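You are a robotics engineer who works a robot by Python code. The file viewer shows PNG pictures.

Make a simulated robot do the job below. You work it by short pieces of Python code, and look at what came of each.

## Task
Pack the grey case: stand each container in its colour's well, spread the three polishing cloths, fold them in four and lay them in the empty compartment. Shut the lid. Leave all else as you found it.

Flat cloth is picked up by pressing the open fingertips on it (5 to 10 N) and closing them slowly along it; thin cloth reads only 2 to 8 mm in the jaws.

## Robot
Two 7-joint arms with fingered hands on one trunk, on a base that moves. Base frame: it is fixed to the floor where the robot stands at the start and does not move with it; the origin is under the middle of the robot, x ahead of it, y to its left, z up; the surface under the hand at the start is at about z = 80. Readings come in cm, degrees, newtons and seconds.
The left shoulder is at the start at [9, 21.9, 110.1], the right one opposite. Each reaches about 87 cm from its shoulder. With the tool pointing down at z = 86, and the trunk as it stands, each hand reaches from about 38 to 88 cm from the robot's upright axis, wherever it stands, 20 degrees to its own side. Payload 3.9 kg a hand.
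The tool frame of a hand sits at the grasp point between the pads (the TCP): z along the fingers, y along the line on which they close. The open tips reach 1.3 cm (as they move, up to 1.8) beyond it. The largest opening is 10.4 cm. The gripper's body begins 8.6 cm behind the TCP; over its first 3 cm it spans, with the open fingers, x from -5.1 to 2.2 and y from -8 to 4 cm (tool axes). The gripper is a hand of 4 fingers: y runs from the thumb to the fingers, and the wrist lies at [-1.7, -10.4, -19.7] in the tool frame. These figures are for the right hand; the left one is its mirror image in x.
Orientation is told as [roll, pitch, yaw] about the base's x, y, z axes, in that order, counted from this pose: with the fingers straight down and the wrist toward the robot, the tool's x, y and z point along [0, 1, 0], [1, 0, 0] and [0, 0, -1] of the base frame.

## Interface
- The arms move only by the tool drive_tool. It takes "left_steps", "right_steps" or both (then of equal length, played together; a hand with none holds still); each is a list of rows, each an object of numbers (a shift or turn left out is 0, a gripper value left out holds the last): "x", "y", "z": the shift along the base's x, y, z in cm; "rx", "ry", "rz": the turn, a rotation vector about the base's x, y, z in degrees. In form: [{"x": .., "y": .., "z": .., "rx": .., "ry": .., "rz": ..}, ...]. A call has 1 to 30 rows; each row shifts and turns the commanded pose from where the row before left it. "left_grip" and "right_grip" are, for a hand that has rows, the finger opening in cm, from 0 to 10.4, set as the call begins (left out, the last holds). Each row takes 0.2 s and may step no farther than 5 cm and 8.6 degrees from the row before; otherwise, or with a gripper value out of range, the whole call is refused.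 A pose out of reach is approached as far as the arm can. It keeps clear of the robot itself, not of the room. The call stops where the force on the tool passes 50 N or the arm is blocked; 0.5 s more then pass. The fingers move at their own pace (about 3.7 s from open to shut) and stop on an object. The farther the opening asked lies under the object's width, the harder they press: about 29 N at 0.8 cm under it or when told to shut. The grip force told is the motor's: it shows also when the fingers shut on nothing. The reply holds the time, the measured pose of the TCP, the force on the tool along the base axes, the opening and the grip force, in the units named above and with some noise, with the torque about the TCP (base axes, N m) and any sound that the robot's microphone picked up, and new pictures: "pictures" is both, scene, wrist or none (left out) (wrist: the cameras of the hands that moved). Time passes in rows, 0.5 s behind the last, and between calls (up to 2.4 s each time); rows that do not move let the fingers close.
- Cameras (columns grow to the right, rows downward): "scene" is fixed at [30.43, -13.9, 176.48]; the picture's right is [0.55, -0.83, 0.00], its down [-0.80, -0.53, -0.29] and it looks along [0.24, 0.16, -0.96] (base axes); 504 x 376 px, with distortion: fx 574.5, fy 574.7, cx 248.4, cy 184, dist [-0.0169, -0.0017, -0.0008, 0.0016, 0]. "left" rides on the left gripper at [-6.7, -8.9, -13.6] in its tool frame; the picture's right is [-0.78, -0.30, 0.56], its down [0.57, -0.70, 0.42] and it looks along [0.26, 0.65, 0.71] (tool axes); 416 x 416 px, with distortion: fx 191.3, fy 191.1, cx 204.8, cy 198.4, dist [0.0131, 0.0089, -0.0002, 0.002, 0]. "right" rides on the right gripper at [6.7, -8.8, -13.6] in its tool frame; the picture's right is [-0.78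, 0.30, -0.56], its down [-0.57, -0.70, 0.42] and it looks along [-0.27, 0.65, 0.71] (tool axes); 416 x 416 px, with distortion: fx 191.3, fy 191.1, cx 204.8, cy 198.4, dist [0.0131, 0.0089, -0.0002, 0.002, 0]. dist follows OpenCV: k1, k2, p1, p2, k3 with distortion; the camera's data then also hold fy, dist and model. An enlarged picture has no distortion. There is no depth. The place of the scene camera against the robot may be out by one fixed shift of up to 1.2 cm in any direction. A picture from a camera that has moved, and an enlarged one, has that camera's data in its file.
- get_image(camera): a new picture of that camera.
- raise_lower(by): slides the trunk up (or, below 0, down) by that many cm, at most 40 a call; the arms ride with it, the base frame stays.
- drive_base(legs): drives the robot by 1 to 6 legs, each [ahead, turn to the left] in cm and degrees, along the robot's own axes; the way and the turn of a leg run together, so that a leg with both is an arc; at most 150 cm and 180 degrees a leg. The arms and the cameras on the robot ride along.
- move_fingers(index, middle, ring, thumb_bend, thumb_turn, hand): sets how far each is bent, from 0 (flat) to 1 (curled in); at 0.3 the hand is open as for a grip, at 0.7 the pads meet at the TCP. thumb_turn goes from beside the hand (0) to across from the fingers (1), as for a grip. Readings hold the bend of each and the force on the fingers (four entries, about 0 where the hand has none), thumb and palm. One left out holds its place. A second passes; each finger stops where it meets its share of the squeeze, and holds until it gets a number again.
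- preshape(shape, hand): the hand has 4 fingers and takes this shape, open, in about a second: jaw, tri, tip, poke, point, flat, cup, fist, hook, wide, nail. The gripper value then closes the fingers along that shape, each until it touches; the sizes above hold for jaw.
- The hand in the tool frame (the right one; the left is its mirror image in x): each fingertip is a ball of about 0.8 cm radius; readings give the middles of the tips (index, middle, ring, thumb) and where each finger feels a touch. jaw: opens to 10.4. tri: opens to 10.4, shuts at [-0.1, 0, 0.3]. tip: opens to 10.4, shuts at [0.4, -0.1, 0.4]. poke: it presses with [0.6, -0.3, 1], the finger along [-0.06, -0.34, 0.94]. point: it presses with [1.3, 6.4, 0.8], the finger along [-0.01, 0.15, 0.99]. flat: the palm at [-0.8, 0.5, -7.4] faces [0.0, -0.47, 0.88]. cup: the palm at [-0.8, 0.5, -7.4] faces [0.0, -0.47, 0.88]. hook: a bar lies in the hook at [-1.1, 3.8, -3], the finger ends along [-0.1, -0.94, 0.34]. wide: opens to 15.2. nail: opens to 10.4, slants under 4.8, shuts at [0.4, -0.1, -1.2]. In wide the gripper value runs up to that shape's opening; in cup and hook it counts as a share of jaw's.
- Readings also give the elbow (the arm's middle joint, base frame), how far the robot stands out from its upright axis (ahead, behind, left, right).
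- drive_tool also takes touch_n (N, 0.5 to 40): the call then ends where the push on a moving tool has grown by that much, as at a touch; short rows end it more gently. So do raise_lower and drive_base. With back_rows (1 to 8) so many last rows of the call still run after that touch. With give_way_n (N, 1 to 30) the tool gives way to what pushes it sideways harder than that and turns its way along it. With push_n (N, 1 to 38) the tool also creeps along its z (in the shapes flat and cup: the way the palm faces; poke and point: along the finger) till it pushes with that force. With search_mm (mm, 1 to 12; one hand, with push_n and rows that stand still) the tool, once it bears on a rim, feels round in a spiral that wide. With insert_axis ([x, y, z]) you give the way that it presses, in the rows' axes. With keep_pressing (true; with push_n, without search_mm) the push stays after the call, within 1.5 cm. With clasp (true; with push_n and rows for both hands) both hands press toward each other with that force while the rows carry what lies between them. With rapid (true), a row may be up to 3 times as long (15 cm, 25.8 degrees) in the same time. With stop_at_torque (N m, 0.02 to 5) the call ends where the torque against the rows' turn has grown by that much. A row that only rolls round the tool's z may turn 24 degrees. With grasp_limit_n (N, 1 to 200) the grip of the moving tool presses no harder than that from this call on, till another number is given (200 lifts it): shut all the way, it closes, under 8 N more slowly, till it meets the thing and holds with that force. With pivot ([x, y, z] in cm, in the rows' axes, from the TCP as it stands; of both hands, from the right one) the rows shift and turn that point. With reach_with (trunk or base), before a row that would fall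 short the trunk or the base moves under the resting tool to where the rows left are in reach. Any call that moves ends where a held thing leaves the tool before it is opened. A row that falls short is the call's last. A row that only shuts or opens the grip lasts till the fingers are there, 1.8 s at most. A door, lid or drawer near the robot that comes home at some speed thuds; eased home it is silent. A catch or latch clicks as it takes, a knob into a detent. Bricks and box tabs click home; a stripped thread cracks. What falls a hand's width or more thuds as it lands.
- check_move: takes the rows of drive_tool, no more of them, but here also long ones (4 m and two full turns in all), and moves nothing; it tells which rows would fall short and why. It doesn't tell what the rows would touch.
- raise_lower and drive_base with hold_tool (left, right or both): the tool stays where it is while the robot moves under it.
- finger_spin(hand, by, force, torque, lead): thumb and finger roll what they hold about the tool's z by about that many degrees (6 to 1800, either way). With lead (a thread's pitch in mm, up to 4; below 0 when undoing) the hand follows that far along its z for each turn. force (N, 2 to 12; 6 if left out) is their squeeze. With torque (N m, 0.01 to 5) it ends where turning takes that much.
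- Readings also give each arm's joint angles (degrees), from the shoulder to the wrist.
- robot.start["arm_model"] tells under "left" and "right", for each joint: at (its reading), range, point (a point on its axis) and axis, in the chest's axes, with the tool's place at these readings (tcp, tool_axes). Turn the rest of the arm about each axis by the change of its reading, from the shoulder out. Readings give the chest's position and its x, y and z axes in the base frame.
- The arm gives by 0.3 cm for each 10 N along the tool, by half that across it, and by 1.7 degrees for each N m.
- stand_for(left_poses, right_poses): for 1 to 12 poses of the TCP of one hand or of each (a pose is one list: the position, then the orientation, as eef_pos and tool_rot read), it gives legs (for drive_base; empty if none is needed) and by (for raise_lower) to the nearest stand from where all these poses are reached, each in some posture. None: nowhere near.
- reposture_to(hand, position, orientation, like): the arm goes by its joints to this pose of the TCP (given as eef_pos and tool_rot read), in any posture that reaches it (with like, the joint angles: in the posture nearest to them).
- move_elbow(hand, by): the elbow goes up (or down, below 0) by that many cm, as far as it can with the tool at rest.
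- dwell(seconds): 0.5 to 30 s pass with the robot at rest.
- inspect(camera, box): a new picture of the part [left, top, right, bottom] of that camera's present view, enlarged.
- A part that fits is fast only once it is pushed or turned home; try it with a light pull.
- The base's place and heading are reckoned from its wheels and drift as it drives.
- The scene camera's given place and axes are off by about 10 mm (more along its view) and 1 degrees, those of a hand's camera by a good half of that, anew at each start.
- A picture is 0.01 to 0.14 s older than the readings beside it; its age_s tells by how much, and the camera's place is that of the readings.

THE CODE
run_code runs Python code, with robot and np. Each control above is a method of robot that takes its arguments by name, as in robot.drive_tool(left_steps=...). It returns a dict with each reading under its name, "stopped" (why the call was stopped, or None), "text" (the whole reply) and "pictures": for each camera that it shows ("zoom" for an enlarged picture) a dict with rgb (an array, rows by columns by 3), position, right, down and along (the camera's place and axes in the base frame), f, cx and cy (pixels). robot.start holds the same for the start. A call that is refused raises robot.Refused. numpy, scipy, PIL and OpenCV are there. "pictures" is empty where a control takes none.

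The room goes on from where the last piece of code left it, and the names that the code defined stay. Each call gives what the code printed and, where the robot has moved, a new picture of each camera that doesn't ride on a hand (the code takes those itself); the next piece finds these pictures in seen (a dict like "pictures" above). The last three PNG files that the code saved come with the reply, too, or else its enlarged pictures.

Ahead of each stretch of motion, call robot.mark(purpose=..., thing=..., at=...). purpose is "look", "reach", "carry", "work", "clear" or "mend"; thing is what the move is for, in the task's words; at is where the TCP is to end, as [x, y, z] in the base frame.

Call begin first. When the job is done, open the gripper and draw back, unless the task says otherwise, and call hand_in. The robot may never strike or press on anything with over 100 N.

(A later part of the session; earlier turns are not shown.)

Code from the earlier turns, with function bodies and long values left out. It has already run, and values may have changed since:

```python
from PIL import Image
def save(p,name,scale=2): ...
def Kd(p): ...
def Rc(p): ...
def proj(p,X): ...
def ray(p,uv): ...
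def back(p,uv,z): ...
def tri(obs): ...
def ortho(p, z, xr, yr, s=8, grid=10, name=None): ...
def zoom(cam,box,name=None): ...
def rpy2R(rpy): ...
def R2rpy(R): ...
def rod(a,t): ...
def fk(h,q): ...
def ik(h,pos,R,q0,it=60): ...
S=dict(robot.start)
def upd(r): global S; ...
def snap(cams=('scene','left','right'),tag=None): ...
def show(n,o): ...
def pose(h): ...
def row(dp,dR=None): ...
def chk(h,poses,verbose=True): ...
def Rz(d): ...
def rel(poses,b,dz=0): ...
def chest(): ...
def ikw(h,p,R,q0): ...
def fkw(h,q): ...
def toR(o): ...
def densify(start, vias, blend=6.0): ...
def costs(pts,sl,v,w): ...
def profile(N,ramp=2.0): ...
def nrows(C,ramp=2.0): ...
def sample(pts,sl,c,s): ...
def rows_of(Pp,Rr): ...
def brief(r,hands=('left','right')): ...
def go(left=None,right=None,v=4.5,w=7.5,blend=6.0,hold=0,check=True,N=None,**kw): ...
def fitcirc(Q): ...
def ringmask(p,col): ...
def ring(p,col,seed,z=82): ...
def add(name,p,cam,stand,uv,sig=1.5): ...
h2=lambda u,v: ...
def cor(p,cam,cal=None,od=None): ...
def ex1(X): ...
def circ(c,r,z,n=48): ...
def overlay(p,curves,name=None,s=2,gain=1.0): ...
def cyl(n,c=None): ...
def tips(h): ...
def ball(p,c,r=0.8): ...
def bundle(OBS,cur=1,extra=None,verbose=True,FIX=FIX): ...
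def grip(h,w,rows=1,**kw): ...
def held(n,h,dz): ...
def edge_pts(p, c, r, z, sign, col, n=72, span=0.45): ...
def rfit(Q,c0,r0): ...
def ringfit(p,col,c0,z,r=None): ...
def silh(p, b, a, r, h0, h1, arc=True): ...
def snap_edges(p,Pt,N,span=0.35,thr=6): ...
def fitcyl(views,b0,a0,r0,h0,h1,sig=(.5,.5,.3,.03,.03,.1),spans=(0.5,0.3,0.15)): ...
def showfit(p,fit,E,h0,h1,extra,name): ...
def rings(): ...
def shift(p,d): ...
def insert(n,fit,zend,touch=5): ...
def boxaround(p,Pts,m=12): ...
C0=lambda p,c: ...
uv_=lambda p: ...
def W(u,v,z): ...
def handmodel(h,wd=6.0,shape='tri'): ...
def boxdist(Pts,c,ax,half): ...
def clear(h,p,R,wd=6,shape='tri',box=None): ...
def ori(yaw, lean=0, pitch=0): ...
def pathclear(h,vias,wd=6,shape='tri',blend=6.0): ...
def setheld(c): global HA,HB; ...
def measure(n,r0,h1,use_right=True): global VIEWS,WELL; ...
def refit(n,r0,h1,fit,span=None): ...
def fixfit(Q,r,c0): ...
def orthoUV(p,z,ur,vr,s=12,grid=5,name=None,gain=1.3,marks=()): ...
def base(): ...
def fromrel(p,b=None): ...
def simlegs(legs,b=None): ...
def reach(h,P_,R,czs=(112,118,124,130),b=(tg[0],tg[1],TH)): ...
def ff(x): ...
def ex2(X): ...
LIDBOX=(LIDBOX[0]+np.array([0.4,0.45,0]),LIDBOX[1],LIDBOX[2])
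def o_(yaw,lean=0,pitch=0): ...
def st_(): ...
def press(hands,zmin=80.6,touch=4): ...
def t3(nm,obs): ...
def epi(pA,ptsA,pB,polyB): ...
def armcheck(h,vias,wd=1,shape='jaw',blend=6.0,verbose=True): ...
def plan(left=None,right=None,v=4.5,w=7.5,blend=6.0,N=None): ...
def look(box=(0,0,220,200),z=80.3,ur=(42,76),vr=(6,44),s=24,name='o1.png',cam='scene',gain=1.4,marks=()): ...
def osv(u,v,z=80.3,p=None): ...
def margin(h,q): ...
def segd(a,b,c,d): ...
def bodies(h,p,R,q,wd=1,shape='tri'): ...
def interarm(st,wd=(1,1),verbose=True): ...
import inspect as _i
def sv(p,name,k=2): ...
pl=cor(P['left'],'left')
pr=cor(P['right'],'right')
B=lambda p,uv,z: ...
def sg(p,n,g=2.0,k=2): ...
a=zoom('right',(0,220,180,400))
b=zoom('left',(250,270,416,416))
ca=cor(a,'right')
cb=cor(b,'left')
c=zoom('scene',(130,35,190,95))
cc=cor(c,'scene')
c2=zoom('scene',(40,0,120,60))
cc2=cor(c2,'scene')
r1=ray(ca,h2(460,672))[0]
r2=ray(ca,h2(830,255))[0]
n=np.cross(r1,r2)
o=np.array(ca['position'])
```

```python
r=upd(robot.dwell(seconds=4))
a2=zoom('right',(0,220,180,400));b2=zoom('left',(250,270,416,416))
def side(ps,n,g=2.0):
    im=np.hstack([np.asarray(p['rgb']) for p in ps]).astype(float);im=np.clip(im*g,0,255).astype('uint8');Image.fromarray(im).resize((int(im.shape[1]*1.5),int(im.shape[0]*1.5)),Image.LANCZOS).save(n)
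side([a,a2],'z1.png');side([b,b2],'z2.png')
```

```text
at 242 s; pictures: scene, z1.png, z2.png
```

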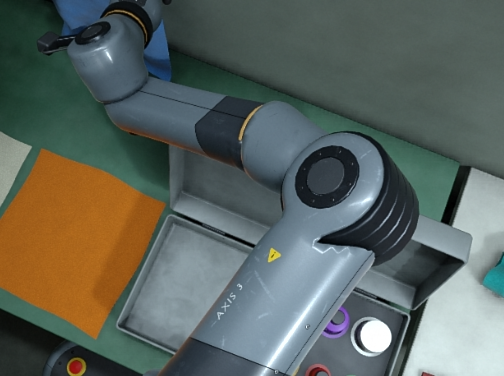

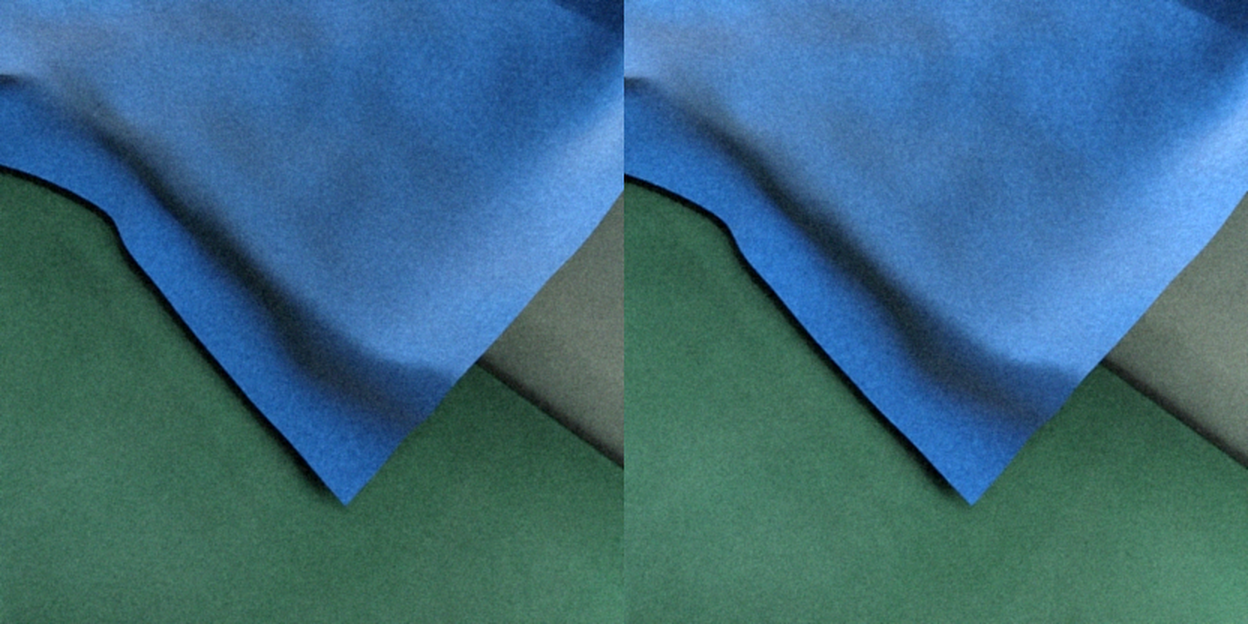

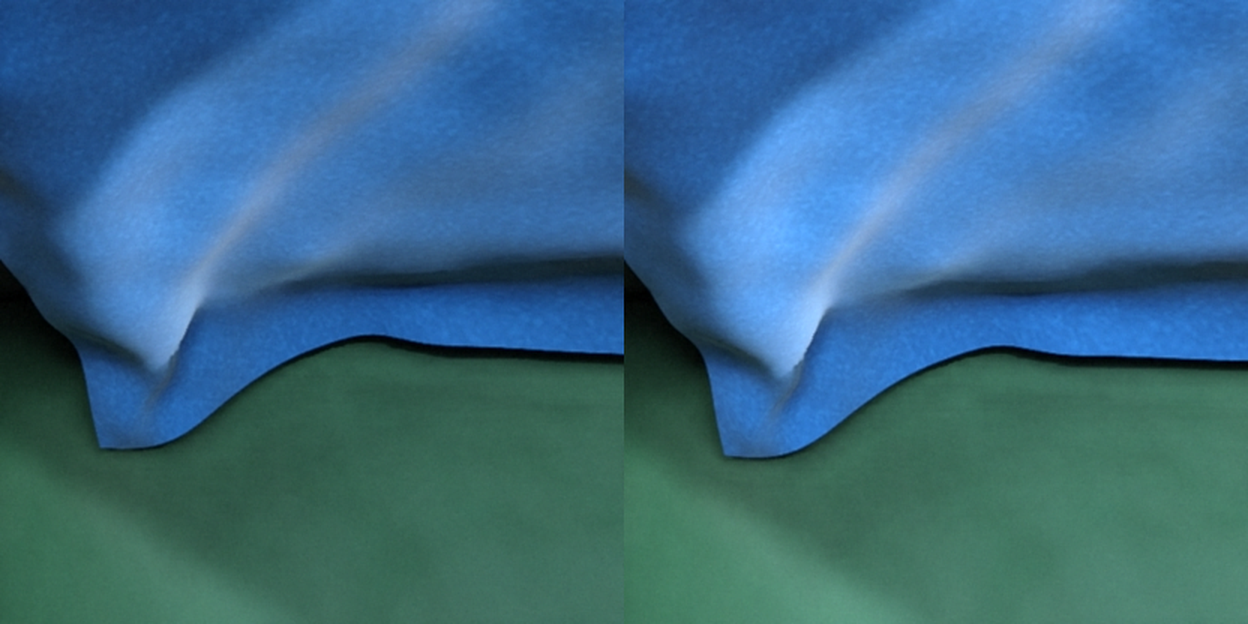

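```python
def both(path,vL=34.3,vR=14.9,yl=10,ll=14,yr=10,lr=-3):
    vl=[(W(p[0],vL,p[1]),o_(yl,ll,p[2]))+tuple(p[3:]) for p in path];vr=[(W(p[0],vR,p[1]),o_(yr,lr,p[2]))+tuple(p[3:]) for p in path]
    return vl,vr
def chk(vl,vr,wd=0.3):
    if vl: armcheck('left',vl,wd,S['left_shape'] if S['left_shape']=='tri' else 'jaw')
    if vr: armcheck('right',vr,wd,S['right_shape'] if S['right_shape']=='tri' else 'jaw')
    st=plan(vl,vr);n=len(next(iter(st.values())));print('rows',n,'interarm',interarm(st,verbose=False))
    if n<=30: print(robot.check_move(**st)['text'].split('\nleft fingertips')[0].split('\nright fingertips')[0][:600])
path=[(49,106,20,3),(49.5,101.5,20,2),(59,94.5,22,4),(68.6,82.9,25)]
chk(*both(path))
print(S['chest position'],base())
```

```text
left {'back': (2.0, [69.0, 34.0, 105.0]), 'side_elbow': (-0.0, [49.0, 34.0, 105.0]), 'table': (2.2, [68.0, 34.0, 84.0])} ikerr 0.03 q [38, 18, -44, 57, 7, -17, 52] elbow [ 16.  38. 103.]
right {'lid_hand': (1.5, [68.0, 15.0, 84.0]), 'lid_arm': (-4.3, [68.0, 15.0, 84.0]), 'back': (1.5, [69.0, 15.0, 105.0]), 'table': (2.2, [68.0, 15.0, 84.0])} ikerr 0.03 q [76, 41, -120, 84, 1, -55, 139] elbow [ 43. -16. 120.]
rows 13 interarm 4.9
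every row is in reach
[-1.66, 2.83, 123.57] [-1.47  2.68 30.6 ]
at 242 s; pictures: scene
```

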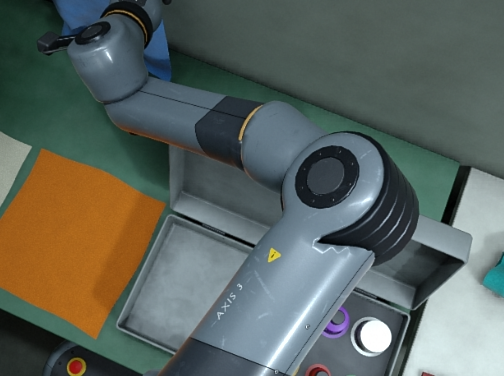

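```python
RNG=np.array(robot.start['arm_model']['left']['range'])
def jac(h,q):
    p,R,pts,axs=fk(h,q);return np.array([np.r_[np.cross(a,p-o),a*20] for o,a in zip(pts,axs)]).T
def family(h,p,R,q0,n=60,step=5):
    q,e,J=ikw(h,p,R,np.array(q0,float));out=[(q.copy(),J)]
    if e>0.3: print('ikerr',e)
    for sgn in(1,-1):
        qq=q.copy();prev=None;L=[]
        for i in range(n):
            nv=np.linalg.svd(jac(h,qq))[2][-1]
            if prev is None: nv=nv*sgn
            elif nv@prev<0: nv=-nv
            prev=nv;q2,e,J2=ikw(h,p,R,qq+nv*step)
            if e>0.3 or (q2<RNG[:,0]+2).any() or (q2>RNG[:,1]-2).any(): break
            qq=q2;L.append((qq.copy(),J2))
        out=out+L if sgn==1 else L[::-1]+out
    return out
def lidclr(J):
    F=np.linspace(J[3],J[5],12);rad=np.linspace(6,4.5,12);F2=np.linspace(J[2],J[3],8)
    return min((boxdist(F,*LIDBOX)-rad).min(),(boxdist(F2,*LIDBOX)-6).min())
for vv,yaw in [(14.9,10),(19,0),(21,-10)]:
    print('right v',vv,'yaw',yaw)
    for q,J in family('right',W(68.6,vv,82.9),o_(yaw,-3,25),S['right_joint angles'])[::5]:
        print('  ',q.round().astype(int).tolist(),'elbow',uv_(J[3]).round(),'wrist',uv_(J[5]).round(),'lid',round(lidclr(J),1))
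```

```text
right v 14.9 yaw 10
   [17, -20, 5, 71, -48, -28, 35] elbow [19. -2. 98.] wrist [52.  9. 96.] lid 0.8
   [17, -20, 5, 71, -48, -28, 35] elbow [19. -2. 98.] wrist [52.  9. 96.] lid 0.8
   [17, -20, 5, 71, -48, -28, 35] elbow [19. -2. 98.] wrist [52.  9. 96.] lid 0.8
   [17, -20, 5, 71, -48, -28, 35] elbow [19. -2. 98.] wrist [52.  9. 96.] lid 0.8
   [17, -20, 5, 71, -48, -28, 35] elbow [19. -2. 98.] wrist [52.  9. 96.] lid 0.8
   [16, -10, -7, 71, -44, -33, 46] elbow [21. -6. 97.] wrist [52.  9. 96.] lid -0.1
   [17, 3, -21, 72, -38, -39, 60] elbow [ 24. -11.  97.] wrist [52.  9. 96.] lid -1.5
   [22, 16, -36, 73, -32, -44, 73] elbow [ 28. -16.  98.] wrist [52.  9. 96.] lid -2.9
   [28, 27, -50, 75, -25, -48, 87] elbow [ 32. -19. 101.] wrist [52.  9. 96.] lid -3.9
   [38, 35, -66, 77, -18, -51, 99] elbow [ 36. -20. 105.] wrist [52.  9. 96.] lid -4.6
   [49, 40, -83, 78, -12, -53, 112] elbow [ 39. -20. 110.] wrist [52.  9. 96.] lid -5.2
   [61, 42, -100, 80, -6, -54, 124] elbow [ 41. -19. 114.] wrist [52.  9. 96.] lid -5.1
   [73, 40, -117, 81, -1, -53, 137] elbow [ 43. -16. 118.] wrist [52.  9. 96.] lid -4.6
   [84, 35, -133, 81, 5, -52, 150] elbow [ 44. -12. 122.] wrist [52.  9. 96.] lid -4.4
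   [90, 30, -144, 82, 8, -50, 159] elbow [ 43.  -9. 125.] wrist [52.  9. 96.] lid -3.5
   [90, 30, -144, 82, 8, -50, 159] elbow [ 43.  -9. 125.] wrist [52.  9. 96.] lid -3.5
   [90, 30, -144, 82, 8, -50, 159] elbow [ 43.  -9. 125.] wrist [52.  9. 96.] lid -3.5
   [90, 30, -144, 82, 8, -50, 159] elbow [ 43.  -9. 125.] wrist [52.  9. 96.] lid -3.5
   [90, 30, -144, 82, 8, -50, 159] elbow [ 43.  -9. 125.] wrist [52.  9. 96.] lid -3.5
   [90, 30, -144, 82, 8, -50, 159] elbow [ 43.  -9. 125.] wrist [52.  9. 96.] lid -3.5
   [90, 30, -144, 82, 8, -50, 159] elbow [ 43.  -9. 125.] wrist [52.  9. 96.] lid -3.5
   [90, 30, -144, 82, 8, -50, 159] elbow [ 43.  -9. 125.] wrist [52.  9. 96.] lid -3.5
   [90, 30, -144, 82, 8, -50, 159] elbow [ 43.  -9. 125.] wrist [52.  9. 96.] lid -3.5
   [90, 30, -144, 82, 8, -50, 159] elbow [ 43.  -9. 125.] wrist [52.  9. 96.] lid -3.5
   [90, 30, -144, 82, 8, -50, 159] elbow [ 43.  -9. 125.] wrist [52.  9. 96.] lid -3.5
right v 19 yaw 0
   [24, -20, 3, 58, -72, -36, 68] elbow [ 21.  -1. 100.] wrist [51. 16. 96.] lid 5.7
   [24, -20, 3, 58, -72, -36, 68] elbow [ 21.  -1. 100.] wrist [51. 16. 96.] lid 5.7
   [24, -20, 3, 58, -72, -36, 68] elbow [ 21.  -1. 100.] wrist [51. 16. 96.] lid 5.7
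   [24, -20, 3, 58, -72, -36, 68] elbow [ 21.  -1. 100.] wrist [51. 16. 96.] lid 5.7
   [24, -20, 3, 58, -72, -36, 68] elbow [ 21.  -1. 100.] wrist [51. 16. 96.] lid 5.7
   [23, -15, -4, 58, -66, -39, 70] elbow [22. -3. 99.] wrist [51. 16. 96.] lid 5.1
   [25, -5, -20, 59, -53, -46, 76] elbow [25. -6. 98.] wrist [51. 16. 96.] lid 3.4
   [28, 6, -35, 61, -41, -53, 83] elbow [ 28. -10.  99.] wrist [51. 16. 96.] lid 1.8
   [34, 15, -51, 64, -29, -58, 92] elbow [ 32. -12. 101.] wrist [51. 16. 96.] lid 0.1
   [42, 23, -66, 66, -17, -62, 102] elbow [ 36. -14. 104.] wrist [51. 16. 96.] lid -1.2
   [52, 28, -83, 69, -6, -64, 113] elbow [ 39. -14. 108.] wrist [51. 16. 96.] lid -2.2
   [63, 30, -99, 71, 4, -64, 123] elbow [ 41. -13. 113.] wrist [51. 16. 96.] lid -2.5
   [74, 29, -116, 73, 14, -62, 135] elbow [ 42. -10. 117.] wrist [51. 16. 96.] lid -1.8
   [84, 24, -132, 75, 23, -59, 146] elbow [ 43.  -7. 121.] wrist [51. 16. 96.] lid -0.1
   [92, 18, -144, 76, 30, -55, 155] elbow [ 42.  -3. 124.] wrist [51. 16. 96.] lid 1.9
   [92, 18, -144, 76, 30, -55, 155] elbow [ 42.  -3. 124.] wrist [51. 16. 96.] lid 1.9
   [92, 18, -144, 76, 30, -55, 155] elbow [ 42.  -3. 124.] wrist [51. 16. 96.] lid 1.9
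   [92, 18, -144, 76, 30, -55, 155] elbow [ 42.  -3. 124.] wrist [51. 16. 96.] lid 1.9
   [92, 18, -144, 76, 30, -55, 155] elbow [ 42.  -3. 124.] wrist [51. 16. 96.] lid 1.9
   [92, 18, -144, 76, 30, -55, 155] elbow [ 42.  -3. 124.] wrist [51. 16. 96.] lid 1.9
   [92, 18, -144, 76, 30, -55, 155] elbow [ 42.  -3. 124.] wrist [51. 16. 96.] lid 1.9
   [92, 18, -144, 76, 30, -55, 155] elbow [ 42.  -3. 124.] wrist [51. 16. 96.] lid 1.9
   [92, 18, -144, 76, 30, -55, 155] elbow [ 42.  -3. 124.] wrist [51. 16. 96.] lid 1.9
   [92, 18, -144, 76, 30, -55, 155] elbow [ 42.  -3. 124.] wrist [51. 16. 96.] lid 1.9
   [92, 18, -144, 76, 30, -55, 155] elbow [ 42.  -3. 124.] wrist [51. 16. 96.] lid 1.9
right v 21 yaw -10
   [32, -20, 3, 45, -81, -47, 85] elbow [ 24.   1. 101.] wrist [51. 21. 96.] lid 8.3
   [32, -20, 3, 45, -81, -47, 85] elbow [ 24.   1. 101.] wrist [51. 21. 96.] lid 8.3
   [32, -20, 3, 45, -81, -47, 85] elbow [ 24.   1. 101.] wrist [51. 21. 96.] lid 8.3
   [32, -20, 3, 45, -81, -47, 85] elbow [ 24.   1. 101.] wrist [51. 21. 96.] lid 8.3
   [32, -20, 3, 45, -81, -47, 85] elbow [ 24.   1. 101.] wrist [51. 21. 96.] lid 8.3
   [32, -18, -2, 46, -76, -49, 86] elbow [ 24.  -0. 101.] wrist [51. 21. 96.] lid 7.9
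   [32, -10, -19, 47, -60, -55, 88] elbow [ 26.  -2. 101.] wrist [51. 21. 96.] lid 6.5
   [35, -2, -35, 49, -45, -61, 93] elbow [ 29.  -5. 101.] wrist [51. 21. 96.] lid 4.7
   [40, 6, -51, 52, -30, -66, 99] elbow [ 32.  -7. 102.] wrist [51. 21. 96.] lid 3.0
   [46, 13, -66, 55, -15, -70, 106] elbow [ 35.  -8. 105.] wrist [51. 21. 96.] lid 1.5
   [54, 18, -82, 58, -2, -72, 115] elbow [ 38.  -9. 108.] wrist [51. 21. 96.] lid 0.5
   [64, 20, -98, 61, 12, -72, 124] elbow [ 40.  -8. 112.] wrist [51. 21. 96.] lid 0.1
   [74, 19, -114, 64, 25, -69, 133] elbow [ 41.  -6. 116.] wrist [51. 21. 96.] lid 0.7
   [84, 15, -130, 66, 37, -65, 143] elbow [ 41.  -3. 120.] wrist [51. 21. 96.] lid 3.0
   [92, 9, -144, 67, 48, -59, 151] elbow [ 40.   1. 122.] wrist [51. 21. 96.] lid 5.4
   [91, 9, -144, 67, 48, -58, 151] elbow [ 40.   1. 122.] wrist [51. 21. 96.] lid 5.4
   [91, 9, -144, 67, 48, -58, 151] elbow [ 40.   1. 122.] wrist [51. 21. 96.] lid 5.4
   [91, 9, -144, 67, 48, -58, 151] elbow [ 40.   1. 122.] wrist [51. 21. 96.] lid 5.4
   [91, 9, -144, 67, 48, -58, 151] elbow [ 40.   1. 122.] wrist [51. 21. 96.] lid 5.4
   [91, 9, -144, 67, 48, -58, 151] elbow [ 40.   1. 122.] wrist [51. 21. 96.] lid 5.4
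   [91, 9, -144, 67, 48, -58, 151] elbow [ 40.   1. 122.] wrist [51. 21. 96.] lid 5.4
   [91, 9, -144, 67, 48, -58, 151] elbow [ 40.   1. 122.] wrist [51. 21. 96.] lid 5.4
   [91, 9, -144, 67, 48, -58, 151] elbow [ 40.   1. 122.] wrist [51. 21. 96.] lid 5.4
   [91, 9, -144, 67, 48, -58, 151] elbow [ 40.   1. 122.] wrist [51. 21. 96.] lid 5.4
   [91, 9, -144, 67, 48, -58, 151] elbow [ 40.   1. 122.] wrist [51. 21. 96.] lid 5.4
at 242 s; pictures: none, as the robot has not moved
```

```python
import copy,itertools
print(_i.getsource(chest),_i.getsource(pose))
class virt:
    # pretend the trunk was raised by dz with the tools held
    def __init__(s,dz=0): s.dz=dz
    def __enter__(s):
        s.old=copy.deepcopy(dict(S))
        for k in range(4):
            S['chest position']=list(np.array(S['chest position'])+[0,0,s.dz/4])
            for h in('left','right'): S[h+'_joint angles']=ikw(h,*pose(h),np.array(S[h+'_joint angles'],float))[0].tolist()
    def __exit__(s,*a): S.clear();S.update(s.old)
for dz,dv,yr,lr,yl in [(6,0,10,-3,10),(10,0,10,-3,10),(6,3,5,-3,10),(9,3,5,-3,10),(6,5,5,-3,15),(8,5,5,0,15),(8,7,8,0,20),(4,7,5,0,20)]:
    with virt(dz):
        path=[(49,105.5,20,3),(49.5,101.5,20,2),(59,94.5,22,4),(68.6,82.9,25)]
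        vl,vr=both(path,34.3+dv,14.9+dv,yl,14,yr,lr)
        print('==',dz,dv,yr,lr,yl);armcheck('left',vl,.3,'tri');armcheck('right',vr,.3);print('inter',interarm(plan(vl,vr),verbose=False))
```

```text
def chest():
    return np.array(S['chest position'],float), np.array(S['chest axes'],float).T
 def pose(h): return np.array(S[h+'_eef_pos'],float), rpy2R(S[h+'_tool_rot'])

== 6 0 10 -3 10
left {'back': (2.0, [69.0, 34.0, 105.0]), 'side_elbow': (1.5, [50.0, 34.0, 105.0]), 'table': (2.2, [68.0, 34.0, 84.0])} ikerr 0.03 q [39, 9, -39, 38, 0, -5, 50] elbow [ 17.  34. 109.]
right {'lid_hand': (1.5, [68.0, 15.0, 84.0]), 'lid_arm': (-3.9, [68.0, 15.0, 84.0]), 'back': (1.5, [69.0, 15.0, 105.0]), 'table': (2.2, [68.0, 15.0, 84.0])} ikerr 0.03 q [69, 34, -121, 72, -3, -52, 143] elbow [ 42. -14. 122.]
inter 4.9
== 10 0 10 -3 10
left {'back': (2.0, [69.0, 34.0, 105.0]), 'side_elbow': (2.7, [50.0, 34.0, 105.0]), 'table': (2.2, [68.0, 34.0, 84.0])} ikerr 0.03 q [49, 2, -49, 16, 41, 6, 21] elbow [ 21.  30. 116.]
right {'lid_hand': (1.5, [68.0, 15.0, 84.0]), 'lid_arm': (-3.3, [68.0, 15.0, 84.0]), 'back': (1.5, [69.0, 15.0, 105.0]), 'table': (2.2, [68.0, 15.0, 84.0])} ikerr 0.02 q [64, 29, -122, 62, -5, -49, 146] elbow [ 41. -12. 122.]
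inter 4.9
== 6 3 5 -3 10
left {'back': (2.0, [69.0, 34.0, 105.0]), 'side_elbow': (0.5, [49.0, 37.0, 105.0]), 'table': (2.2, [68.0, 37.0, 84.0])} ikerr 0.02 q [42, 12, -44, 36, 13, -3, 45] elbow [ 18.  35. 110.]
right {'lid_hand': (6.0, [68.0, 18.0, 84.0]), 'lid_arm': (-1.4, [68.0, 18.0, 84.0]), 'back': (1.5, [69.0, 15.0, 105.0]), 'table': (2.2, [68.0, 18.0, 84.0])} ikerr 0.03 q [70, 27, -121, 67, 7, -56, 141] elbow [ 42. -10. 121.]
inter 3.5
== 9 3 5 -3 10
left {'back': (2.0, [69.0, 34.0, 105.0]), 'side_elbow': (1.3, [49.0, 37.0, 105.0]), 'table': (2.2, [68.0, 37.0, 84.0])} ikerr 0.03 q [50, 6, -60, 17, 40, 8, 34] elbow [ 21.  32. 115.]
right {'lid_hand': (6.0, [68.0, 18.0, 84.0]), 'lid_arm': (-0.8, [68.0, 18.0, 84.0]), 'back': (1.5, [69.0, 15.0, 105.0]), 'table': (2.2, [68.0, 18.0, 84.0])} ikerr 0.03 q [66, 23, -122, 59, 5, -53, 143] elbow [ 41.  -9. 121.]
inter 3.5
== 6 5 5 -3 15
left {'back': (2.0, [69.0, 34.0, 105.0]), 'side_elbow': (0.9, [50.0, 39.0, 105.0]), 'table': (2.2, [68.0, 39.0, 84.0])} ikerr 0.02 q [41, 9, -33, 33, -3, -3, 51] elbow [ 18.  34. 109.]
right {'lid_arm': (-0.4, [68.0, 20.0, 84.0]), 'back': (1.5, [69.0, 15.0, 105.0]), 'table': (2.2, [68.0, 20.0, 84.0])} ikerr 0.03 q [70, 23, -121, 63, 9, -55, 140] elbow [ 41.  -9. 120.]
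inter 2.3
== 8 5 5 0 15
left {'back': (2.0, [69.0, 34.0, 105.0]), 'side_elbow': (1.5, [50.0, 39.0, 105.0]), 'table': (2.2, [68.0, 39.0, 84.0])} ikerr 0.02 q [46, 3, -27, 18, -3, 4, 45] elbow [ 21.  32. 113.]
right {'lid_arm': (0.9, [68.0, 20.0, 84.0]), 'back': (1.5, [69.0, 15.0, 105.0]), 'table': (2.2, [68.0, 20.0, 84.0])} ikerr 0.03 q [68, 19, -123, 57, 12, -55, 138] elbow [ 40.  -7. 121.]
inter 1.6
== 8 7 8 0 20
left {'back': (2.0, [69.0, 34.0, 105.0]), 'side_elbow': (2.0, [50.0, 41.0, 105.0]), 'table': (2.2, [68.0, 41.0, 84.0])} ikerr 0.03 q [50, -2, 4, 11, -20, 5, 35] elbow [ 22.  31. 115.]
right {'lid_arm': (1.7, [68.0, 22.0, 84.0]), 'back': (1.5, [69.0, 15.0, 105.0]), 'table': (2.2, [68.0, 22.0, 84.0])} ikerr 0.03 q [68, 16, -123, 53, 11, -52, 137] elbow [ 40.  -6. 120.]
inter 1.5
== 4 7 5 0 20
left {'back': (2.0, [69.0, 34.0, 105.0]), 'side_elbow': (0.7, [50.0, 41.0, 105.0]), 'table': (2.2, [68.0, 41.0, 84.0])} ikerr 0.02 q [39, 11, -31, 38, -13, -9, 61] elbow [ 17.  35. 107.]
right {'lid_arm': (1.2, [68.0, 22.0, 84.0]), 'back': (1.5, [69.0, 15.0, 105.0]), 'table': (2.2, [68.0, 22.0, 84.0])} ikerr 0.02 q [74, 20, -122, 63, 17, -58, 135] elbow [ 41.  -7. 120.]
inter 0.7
at 242 s; pictures: none, as the robot has not moved
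```

```python
class vbase:
    # pretend the base drove `ahead` (tools riding along) and the trunk rose dz (riding)
    def __init__(s,ahead=0,dz=0,turn=0): s.a,s.dz,s.t=ahead,dz,turn
    def __enter__(s):
        s.old=copy.deepcopy(dict(S));b=base();b2=simlegs([[s.a,s.t]])[-1];Rr=Rz(b2[2]-b[2])
        T=lambda p:(Rr@(np.array(p,float)-[b[0],b[1],0])+[b2[0],b2[1],s.dz]).tolist()
        S['chest position']=T(S['chest position']);S['chest axes']=(np.array(S['chest axes'],float)@Rr.T).tolist()
        for h in('left','right'):
            S[h+'_eef_pos']=T(S[h+'_eef_pos']);rr=list(S[h+'_tool_rot']);rr[2]+=b2[2]-b[2];S[h+'_tool_rot']=rr
    def __exit__(s,*a): S.clear();S.update(s.old)
for ah,dz,dv,ue,yr in [(-10,0,0,62,10),(-10,0,1.5,62.5,8),(-10,0,3,63,8),(-8,0,1.5,62.5,8),(-12,0,2,62.5,8)]:
    with vbase(ah,dz):
        path=[(ue-19.6,106.3,22,3),(ue-19.1,101.5,20,2),(ue-9.6,94.5,18,4),(ue,82.9,15,0),(64.3,92.3,20,2),(59.5,92,22,3),(48.7,83,28)]
        vl,vr=both(path,34.3+dv,14.9+dv,10,14,yr,-3)
        print('==',ah,dz,dv,ue,yr);armcheck('left',vl,.3,'tri');armcheck('right',vr,.3);print('inter',interarm(plan(vl,vr),verbose=False))
```

```text
== -10 0 0 62 10
left {'back': (6.5, [64.0, 34.0, 91.0]), 'side_elbow': (3.1, [43.0, 34.0, 105.0]), 'table': (1.5, [62.0, 34.0, 83.0])} ikerr 0.03 q [19, 28, -37, 81, 2, -17, 49] elbow [ -4.  38. 100.]
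right {'lid_hand': (1.8, [64.0, 15.0, 91.0]), 'lid_arm': (-0.0, [62.0, 15.0, 83.0]), 'back': (5.8, [64.0, 15.0, 91.0]), 'case': (6.3, [49.0, 15.0, 83.0]), 'table': (1.5, [62.0, 15.0, 83.0])} ikerr 0.03 q [74, 36, -120, 95, -1, -73, 140] elbow [ 34. -17. 118.]
inter 4.9
== -10 0 1.5 62.5 8
left {'back': (6.4, [64.0, 36.0, 91.0]), 'side_elbow': (2.8, [43.0, 36.0, 105.0]), 'table': (1.5, [62.0, 36.0, 83.0])} ikerr 0.13 q [22, 34, -42, 79, -4, -14, 62] elbow [ -4.  40. 101.]
right {'lid_hand': (3.8, [63.0, 16.0, 87.0]), 'lid_arm': (1.0, [62.0, 16.0, 83.0]), 'back': (5.9, [64.0, 16.0, 91.0]), 'case': (7.8, [49.0, 16.0, 83.0]), 'table': (1.5, [62.0, 16.0, 83.0])} ikerr 0.03 q [75, 32, -120, 93, 4, -75, 140] elbow [ 34. -15. 118.]
inter 4.3
== -10 0 3 63 8
left {'back': (6.4, [64.0, 37.0, 91.0]), 'side_elbow': (2.5, [44.0, 37.0, 105.0]), 'table': (1.5, [63.0, 37.0, 83.0])} ikerr 0.9 q [22, 35, -42, 78, 1, -13, 57] elbow [ -4.  41. 102.]
right {'lid_hand': (5.3, [59.0, 11.0, 105.0]), 'lid_arm': (1.6, [63.0, 18.0, 83.0]), 'back': (5.8, [64.0, 18.0, 91.0]), 'table': (1.5, [63.0, 18.0, 83.0])} ikerr 0.03 q [75, 30, -119, 90, 5, -74, 140] elbow [ 33. -14. 118.]
inter 4.3
== -8 0 1.5 62.5 8
left {'back': (6.4, [64.0, 36.0, 91.0]), 'side_elbow': (1.9, [44.0, 36.0, 106.0]), 'table': (1.5, [62.0, 36.0, 83.0])} ikerr 0.03 q [16, 31, -36, 85, 3, -17, 48] elbow [ -4.  39. 100.]
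right {'lid_hand': (3.8, [63.0, 16.0, 87.0]), 'lid_arm': (0.6, [62.0, 16.0, 83.0]), 'back': (5.9, [64.0, 16.0, 91.0]), 'case': (7.8, [49.0, 16.0, 83.0]), 'table': (1.5, [62.0, 16.0, 83.0])} ikerr 0.03 q [75, 33, -121, 96, 3, -78, 141] elbow [ 35. -15. 118.]
inter 4.3
== -12 0 2 62.5 8
left {'back': (6.4, [64.0, 36.0, 91.0]), 'side_elbow': (3.5, [43.0, 36.0, 105.0]), 'table': (1.5, [62.0, 36.0, 83.0])} ikerr 2.7 q [25, 33, -43, 74, 1, -12, 58] elbow [ -4.  39. 102.]
right {'lid_hand': (4.3, [63.0, 17.0, 87.0]), 'lid_arm': (1.9, [63.0, 17.0, 84.0]), 'back': (5.9, [64.0, 17.0, 91.0]), 'table': (1.5, [62.0, 17.0, 83.0])} ikerr 0.02 q [75, 30, -119, 88, 5, -72, 139] elbow [ 32. -15. 118.]
inter 4.3
at 242 s; pictures: none, as the robot has not moved
```

```python
for ah,dz,dv,ue,yr,pe in [(-10,0,1.5,58.5,8,15),(-10,0,1.5,60,8,15),(-10,0,1.5,60,8,20),(-10,0,2.5,60,8,20),(-10,2,2,60,8,20)]:
    with vbase(ah,dz):
        path=[(ue-19.6,106.3,22,3),(ue-19.1,101.5,20,2),(ue-9.6,94.5,18,4),(ue,82.9,pe,0),(61.5,95.3,20,2),(59.8,92,22,3),(48.7,83,28)]
        vl,vr=both(path,34.3+dv,14.9+dv,10,14,yr,-3)
        print('==',ah,dz,dv,ue,yr,pe);armcheck('left',vl,.3,'tri');armcheck('right',vr,.3);print('inter',interarm(plan(vl,vr),verbose=False))
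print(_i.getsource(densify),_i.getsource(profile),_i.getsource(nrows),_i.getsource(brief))
```

```text
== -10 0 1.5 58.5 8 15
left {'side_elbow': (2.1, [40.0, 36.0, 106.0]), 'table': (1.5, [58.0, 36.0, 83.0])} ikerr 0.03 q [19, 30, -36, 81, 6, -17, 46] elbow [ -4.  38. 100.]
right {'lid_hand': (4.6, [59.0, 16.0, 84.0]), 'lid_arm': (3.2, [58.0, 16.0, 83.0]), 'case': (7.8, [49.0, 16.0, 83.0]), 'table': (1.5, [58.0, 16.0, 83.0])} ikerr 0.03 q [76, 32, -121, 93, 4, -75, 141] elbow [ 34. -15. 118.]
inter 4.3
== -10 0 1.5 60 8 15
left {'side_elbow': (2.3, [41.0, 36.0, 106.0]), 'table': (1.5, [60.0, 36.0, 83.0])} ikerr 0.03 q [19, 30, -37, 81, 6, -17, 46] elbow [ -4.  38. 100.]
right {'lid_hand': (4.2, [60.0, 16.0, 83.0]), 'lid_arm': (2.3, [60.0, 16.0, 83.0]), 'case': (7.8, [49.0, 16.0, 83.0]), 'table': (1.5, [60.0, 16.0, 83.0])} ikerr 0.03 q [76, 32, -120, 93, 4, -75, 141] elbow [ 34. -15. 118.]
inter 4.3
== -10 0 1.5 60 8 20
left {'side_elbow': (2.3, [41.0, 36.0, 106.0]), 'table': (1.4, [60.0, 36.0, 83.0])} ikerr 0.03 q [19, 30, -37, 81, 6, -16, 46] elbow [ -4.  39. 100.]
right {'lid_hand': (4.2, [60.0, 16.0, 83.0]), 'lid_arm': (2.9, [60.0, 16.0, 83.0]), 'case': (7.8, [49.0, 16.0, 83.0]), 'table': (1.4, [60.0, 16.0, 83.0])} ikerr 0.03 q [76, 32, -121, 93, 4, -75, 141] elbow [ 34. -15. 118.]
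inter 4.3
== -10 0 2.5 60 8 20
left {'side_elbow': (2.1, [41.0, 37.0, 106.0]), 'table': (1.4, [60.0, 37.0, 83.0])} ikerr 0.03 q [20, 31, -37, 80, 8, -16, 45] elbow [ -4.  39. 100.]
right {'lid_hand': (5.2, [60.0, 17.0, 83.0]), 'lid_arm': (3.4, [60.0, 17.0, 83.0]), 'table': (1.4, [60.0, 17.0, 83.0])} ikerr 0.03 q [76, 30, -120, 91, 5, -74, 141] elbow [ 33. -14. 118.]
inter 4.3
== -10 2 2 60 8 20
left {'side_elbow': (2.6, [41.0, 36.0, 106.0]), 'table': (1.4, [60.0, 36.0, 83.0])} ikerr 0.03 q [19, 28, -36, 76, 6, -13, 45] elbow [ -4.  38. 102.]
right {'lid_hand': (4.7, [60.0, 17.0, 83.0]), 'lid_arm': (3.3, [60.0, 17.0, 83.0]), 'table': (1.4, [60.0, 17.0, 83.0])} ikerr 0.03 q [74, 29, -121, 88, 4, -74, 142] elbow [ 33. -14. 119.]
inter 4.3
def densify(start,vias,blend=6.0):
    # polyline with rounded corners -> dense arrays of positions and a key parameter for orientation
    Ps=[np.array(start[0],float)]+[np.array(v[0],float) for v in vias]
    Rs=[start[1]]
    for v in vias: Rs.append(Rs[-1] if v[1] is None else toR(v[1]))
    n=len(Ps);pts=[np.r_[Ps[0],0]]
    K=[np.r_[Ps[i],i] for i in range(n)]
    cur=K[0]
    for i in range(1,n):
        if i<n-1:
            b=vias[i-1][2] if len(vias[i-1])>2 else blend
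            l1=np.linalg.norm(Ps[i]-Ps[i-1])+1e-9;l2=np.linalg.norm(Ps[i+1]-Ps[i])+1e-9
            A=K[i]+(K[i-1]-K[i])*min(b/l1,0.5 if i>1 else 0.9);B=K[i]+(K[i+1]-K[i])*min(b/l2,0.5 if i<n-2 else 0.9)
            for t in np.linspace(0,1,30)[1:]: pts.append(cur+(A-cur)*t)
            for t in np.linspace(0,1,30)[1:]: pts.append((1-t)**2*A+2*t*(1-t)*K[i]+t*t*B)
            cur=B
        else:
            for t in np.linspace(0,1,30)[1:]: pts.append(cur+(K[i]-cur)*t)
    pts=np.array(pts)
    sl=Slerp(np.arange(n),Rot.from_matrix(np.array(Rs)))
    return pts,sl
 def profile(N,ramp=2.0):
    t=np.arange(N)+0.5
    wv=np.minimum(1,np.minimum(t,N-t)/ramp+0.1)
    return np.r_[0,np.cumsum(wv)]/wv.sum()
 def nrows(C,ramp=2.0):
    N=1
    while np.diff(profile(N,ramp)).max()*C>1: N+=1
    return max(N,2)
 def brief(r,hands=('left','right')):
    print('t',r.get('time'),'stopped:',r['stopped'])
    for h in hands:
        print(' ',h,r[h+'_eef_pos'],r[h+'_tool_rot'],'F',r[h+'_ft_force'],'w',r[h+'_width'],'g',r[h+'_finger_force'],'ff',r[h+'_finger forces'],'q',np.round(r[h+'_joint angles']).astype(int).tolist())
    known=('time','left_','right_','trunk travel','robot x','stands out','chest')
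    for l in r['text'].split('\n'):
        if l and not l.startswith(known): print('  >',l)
at 242 s; pictures: none, as the robot has not moved
```

```python
print([l for l in S['text'].split('\n') if 'stands out' in l] if 'text' in S else None)
robot.mark(purpose='carry',thing='blue polishing cloth',at=W(59.3,21.1,104.8).tolist())
r=upd(robot.drive_base(legs=[[-10,0]]));brief(r);st_();print(base())
P=snap();sv(P['left'],'l.png');sv(P['right'],'r.png')
```

```text
['stands out: [80.0, 24.0, 41.0, 46.0]']
t 243.8 stopped: None
  left [53.21, 40.81, 104.71] [-13.9, -25.1, 19.9] F [0.5, -3.0, -0.6] w 0.0 g 28.3 ff [0.0, 0.0, 0.1, 0.0, 0.0, 0.0] q [50, 34, -43, 84, 26, -42, 49]
  right [56.45, 21.79, 104.66] [3.2, -24.8, 20.2] F [-0.1, 2.5, 0.1] w 0.0 g 28.8 ff [0.0, 0.0, 0.0, 0.0, 0.0, 0.1] q [95, 60, -112, 108, 21, -58, 118]
  > stops so far: 2
L [ 59.6   30.74 104.71] elbow [  7.77  41.48 110.21] | R [ 59.42  11.45 104.66] elbow [ 32.77 -25.09 131.9 ] chest 123.5
[-10.3   -1.88  30.5 ]
at 244 s; pictures: scene, l.png, r.png
```

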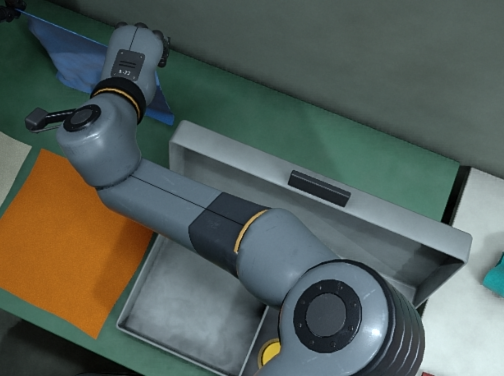

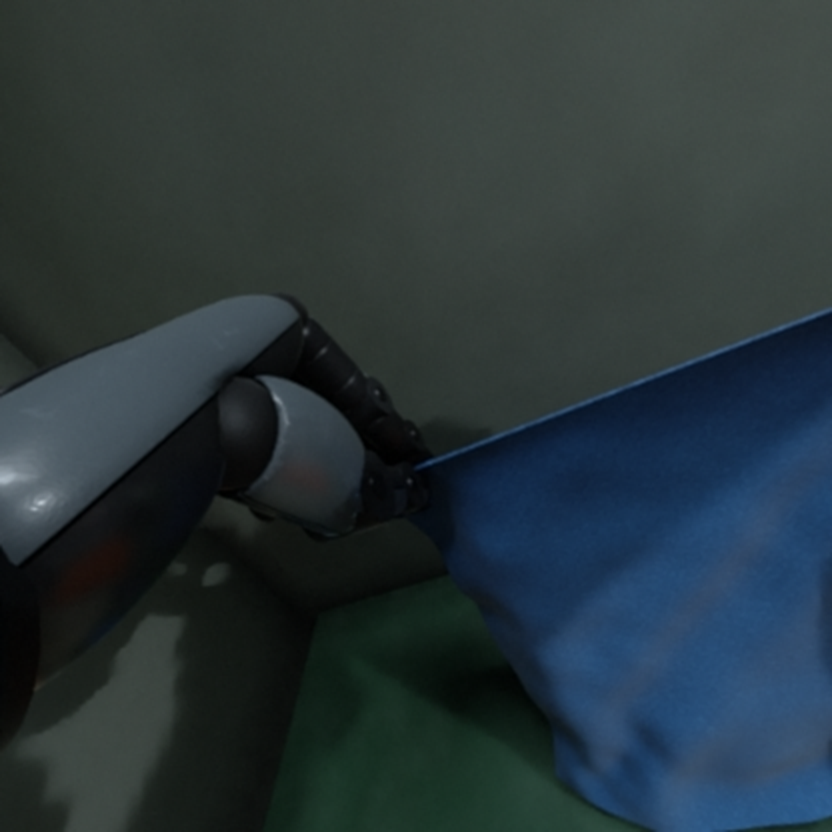

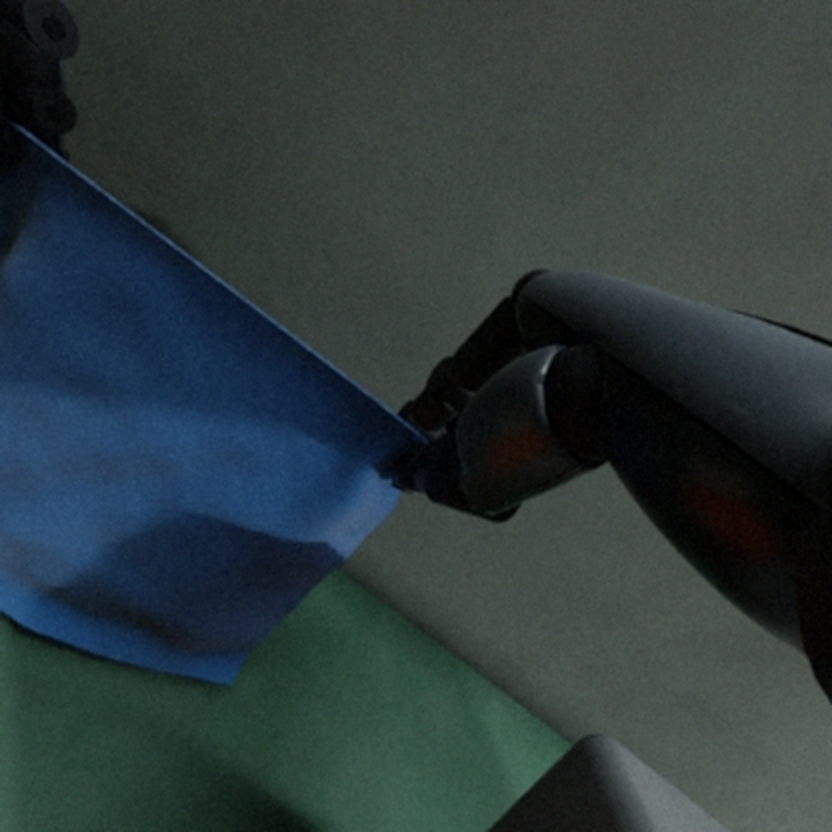

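```python
P=snap();sv(P['left'],'l.png');sv(P['right'],'r.png');c=zoom('scene',(0,0,200,150));sg(c,'z1.png',1.4)
```

```text
at 248 s; pictures: l.png, r.png, z1.png
```

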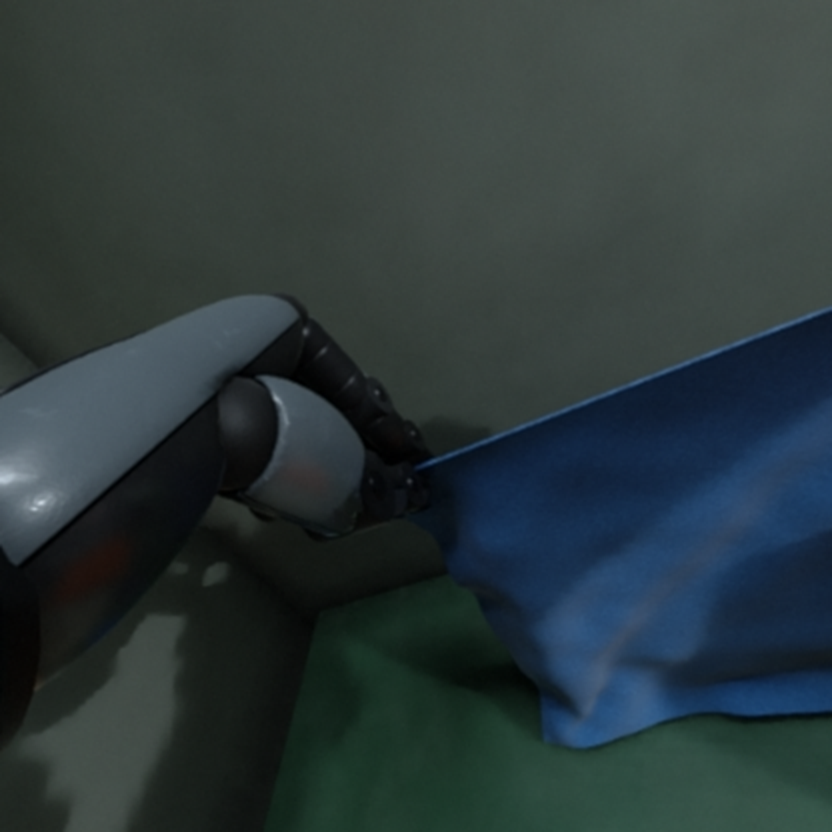

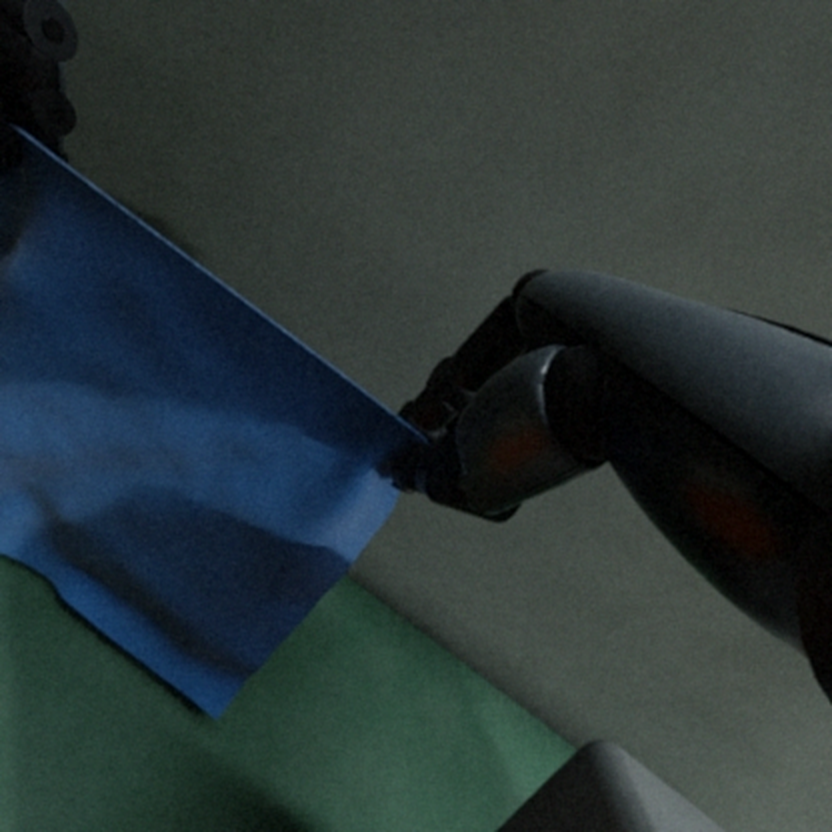

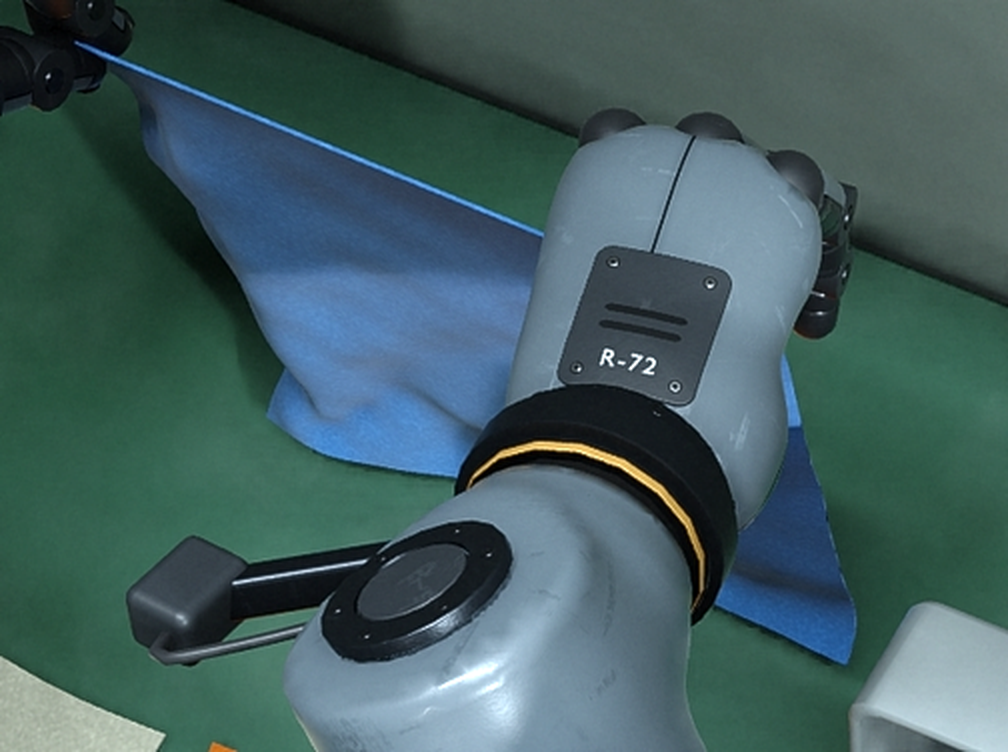

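```python
pl=cor(P['left'],'left');pr=cor(P['right'],'right');cc=cor(c,'scene')
t3('BL',[(pl,h2(543,742)),(cc,h2(267,417))]);t3('BR',[(pr,h2(218,720)),(cc,h2(847,665))])
t3('kink',[(pl,h2(705,714)),(pr,h2(48,582))])
with vbase(0,0):
    ue=60;dv=2
    path=[(41,106.3,22)]
    chk(*both(path,34.3+dv,14.9+dv,10,14,8,-3))
```

```text
BL [58.07 32.14 82.22] [0.06 0.06]
BR [58.21  9.15 80.8 ] [0.07 0.07]
kink [57.7  22.45 83.97] [0.06 0.06]
left {'side_elbow': (2.1, [42.0, 36.0, 106.0])} ikerr 0.0 q [24, 61, -29, 123, 34, -48, 53] elbow [ -8.  49. 111.]
right {'lid_hand': (5.2, [59.0, 11.0, 105.0])} ikerr 0.0 q [101, 51, -106, 130, 32, -86, 127] elbow [ 33. -20. 134.]
rows 6 interarm 4.3
every row is in reach
at 248 s; pictures: scene
```

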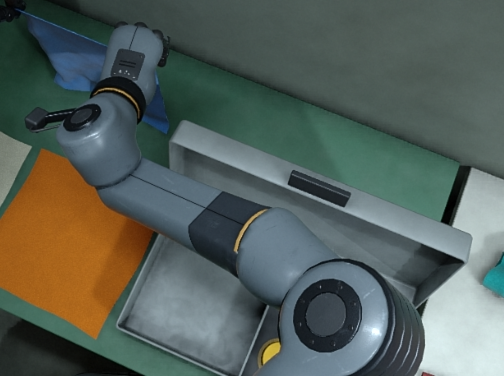

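```python
VL,VR=36.2,16.9
robot.mark(purpose='carry',thing='blue polishing cloth',at=W(39.8,26.5,106).tolist())
vl,vr=both([(50,106.6,23,4),(39.8,106.0,22)],VL,VR,10,14,8,-3)
vl[0]=(W(50,33.6,106.6),vl[0][1],4);vr[0]=(W(50,14.3,106.6),vr[0][1],4)
chk(vl,vr)
r=go(vl,vr,N=12);st_()
```

```text
left {'side_elbow': (2.0, [40.0, 36.0, 106.0])} ikerr 0.03 q [21, 62, -27, 126, 33, -48, 53] elbow [-10.  49. 111.]
right {'lid_hand': (5.2, [59.0, 11.0, 105.0])} ikerr 0.03 q [101, 50, -107, 131, 32, -88, 129] elbow [ 34. -19. 134.]
rows 7 interarm 4.2
every row is in reach
t 251.3 stopped: None
  left [32.58, 42.6, 106.17] [-14.1, -22.4, 20.3] F [0.0, -1.5, -0.4] w 0.0 g 28.7 ff [0.0, 0.0, 0.0, 0.1, 0.0, 0.0] q [19, 63, -26, 127, 33, -48, 53]
  right [35.97, 23.63, 106.17] [3.1, -22.2, 18.2] F [-0.1, 0.5, -0.5] w 0.0 g 28.8 ff [0.0, 0.0, 0.1, 0.0, 0.0, 0.1] q [101, 49, -106, 132, 33, -89, 129]
  > left joints allow a turn about the tool's z of: [30.0, -80.0]
  > right joints allow a turn about the tool's z of: [50.0, -240.0]
  > stops so far: 2
L [ 39.61  36.16 106.17] elbow [-10.62  49.45 111.29] | R [ 39.59  16.89 106.17] elbow [ 33.35 -19.01 133.59] chest 123.6
at 251 s; pictures: scene
```

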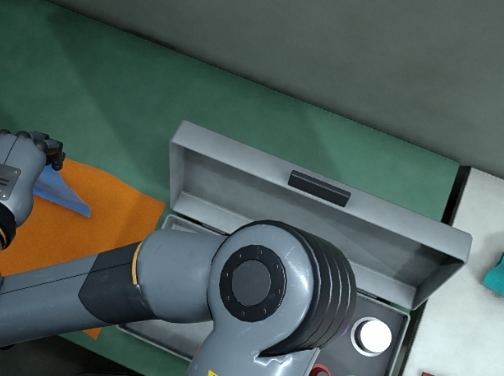

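```python
P=snap();sv(P['left'],'l.png');sv(P['right'],'r.png');sv(P['scene'],'s.png')
```

```text
at 253 s; pictures: l.png, r.png, s.png
```

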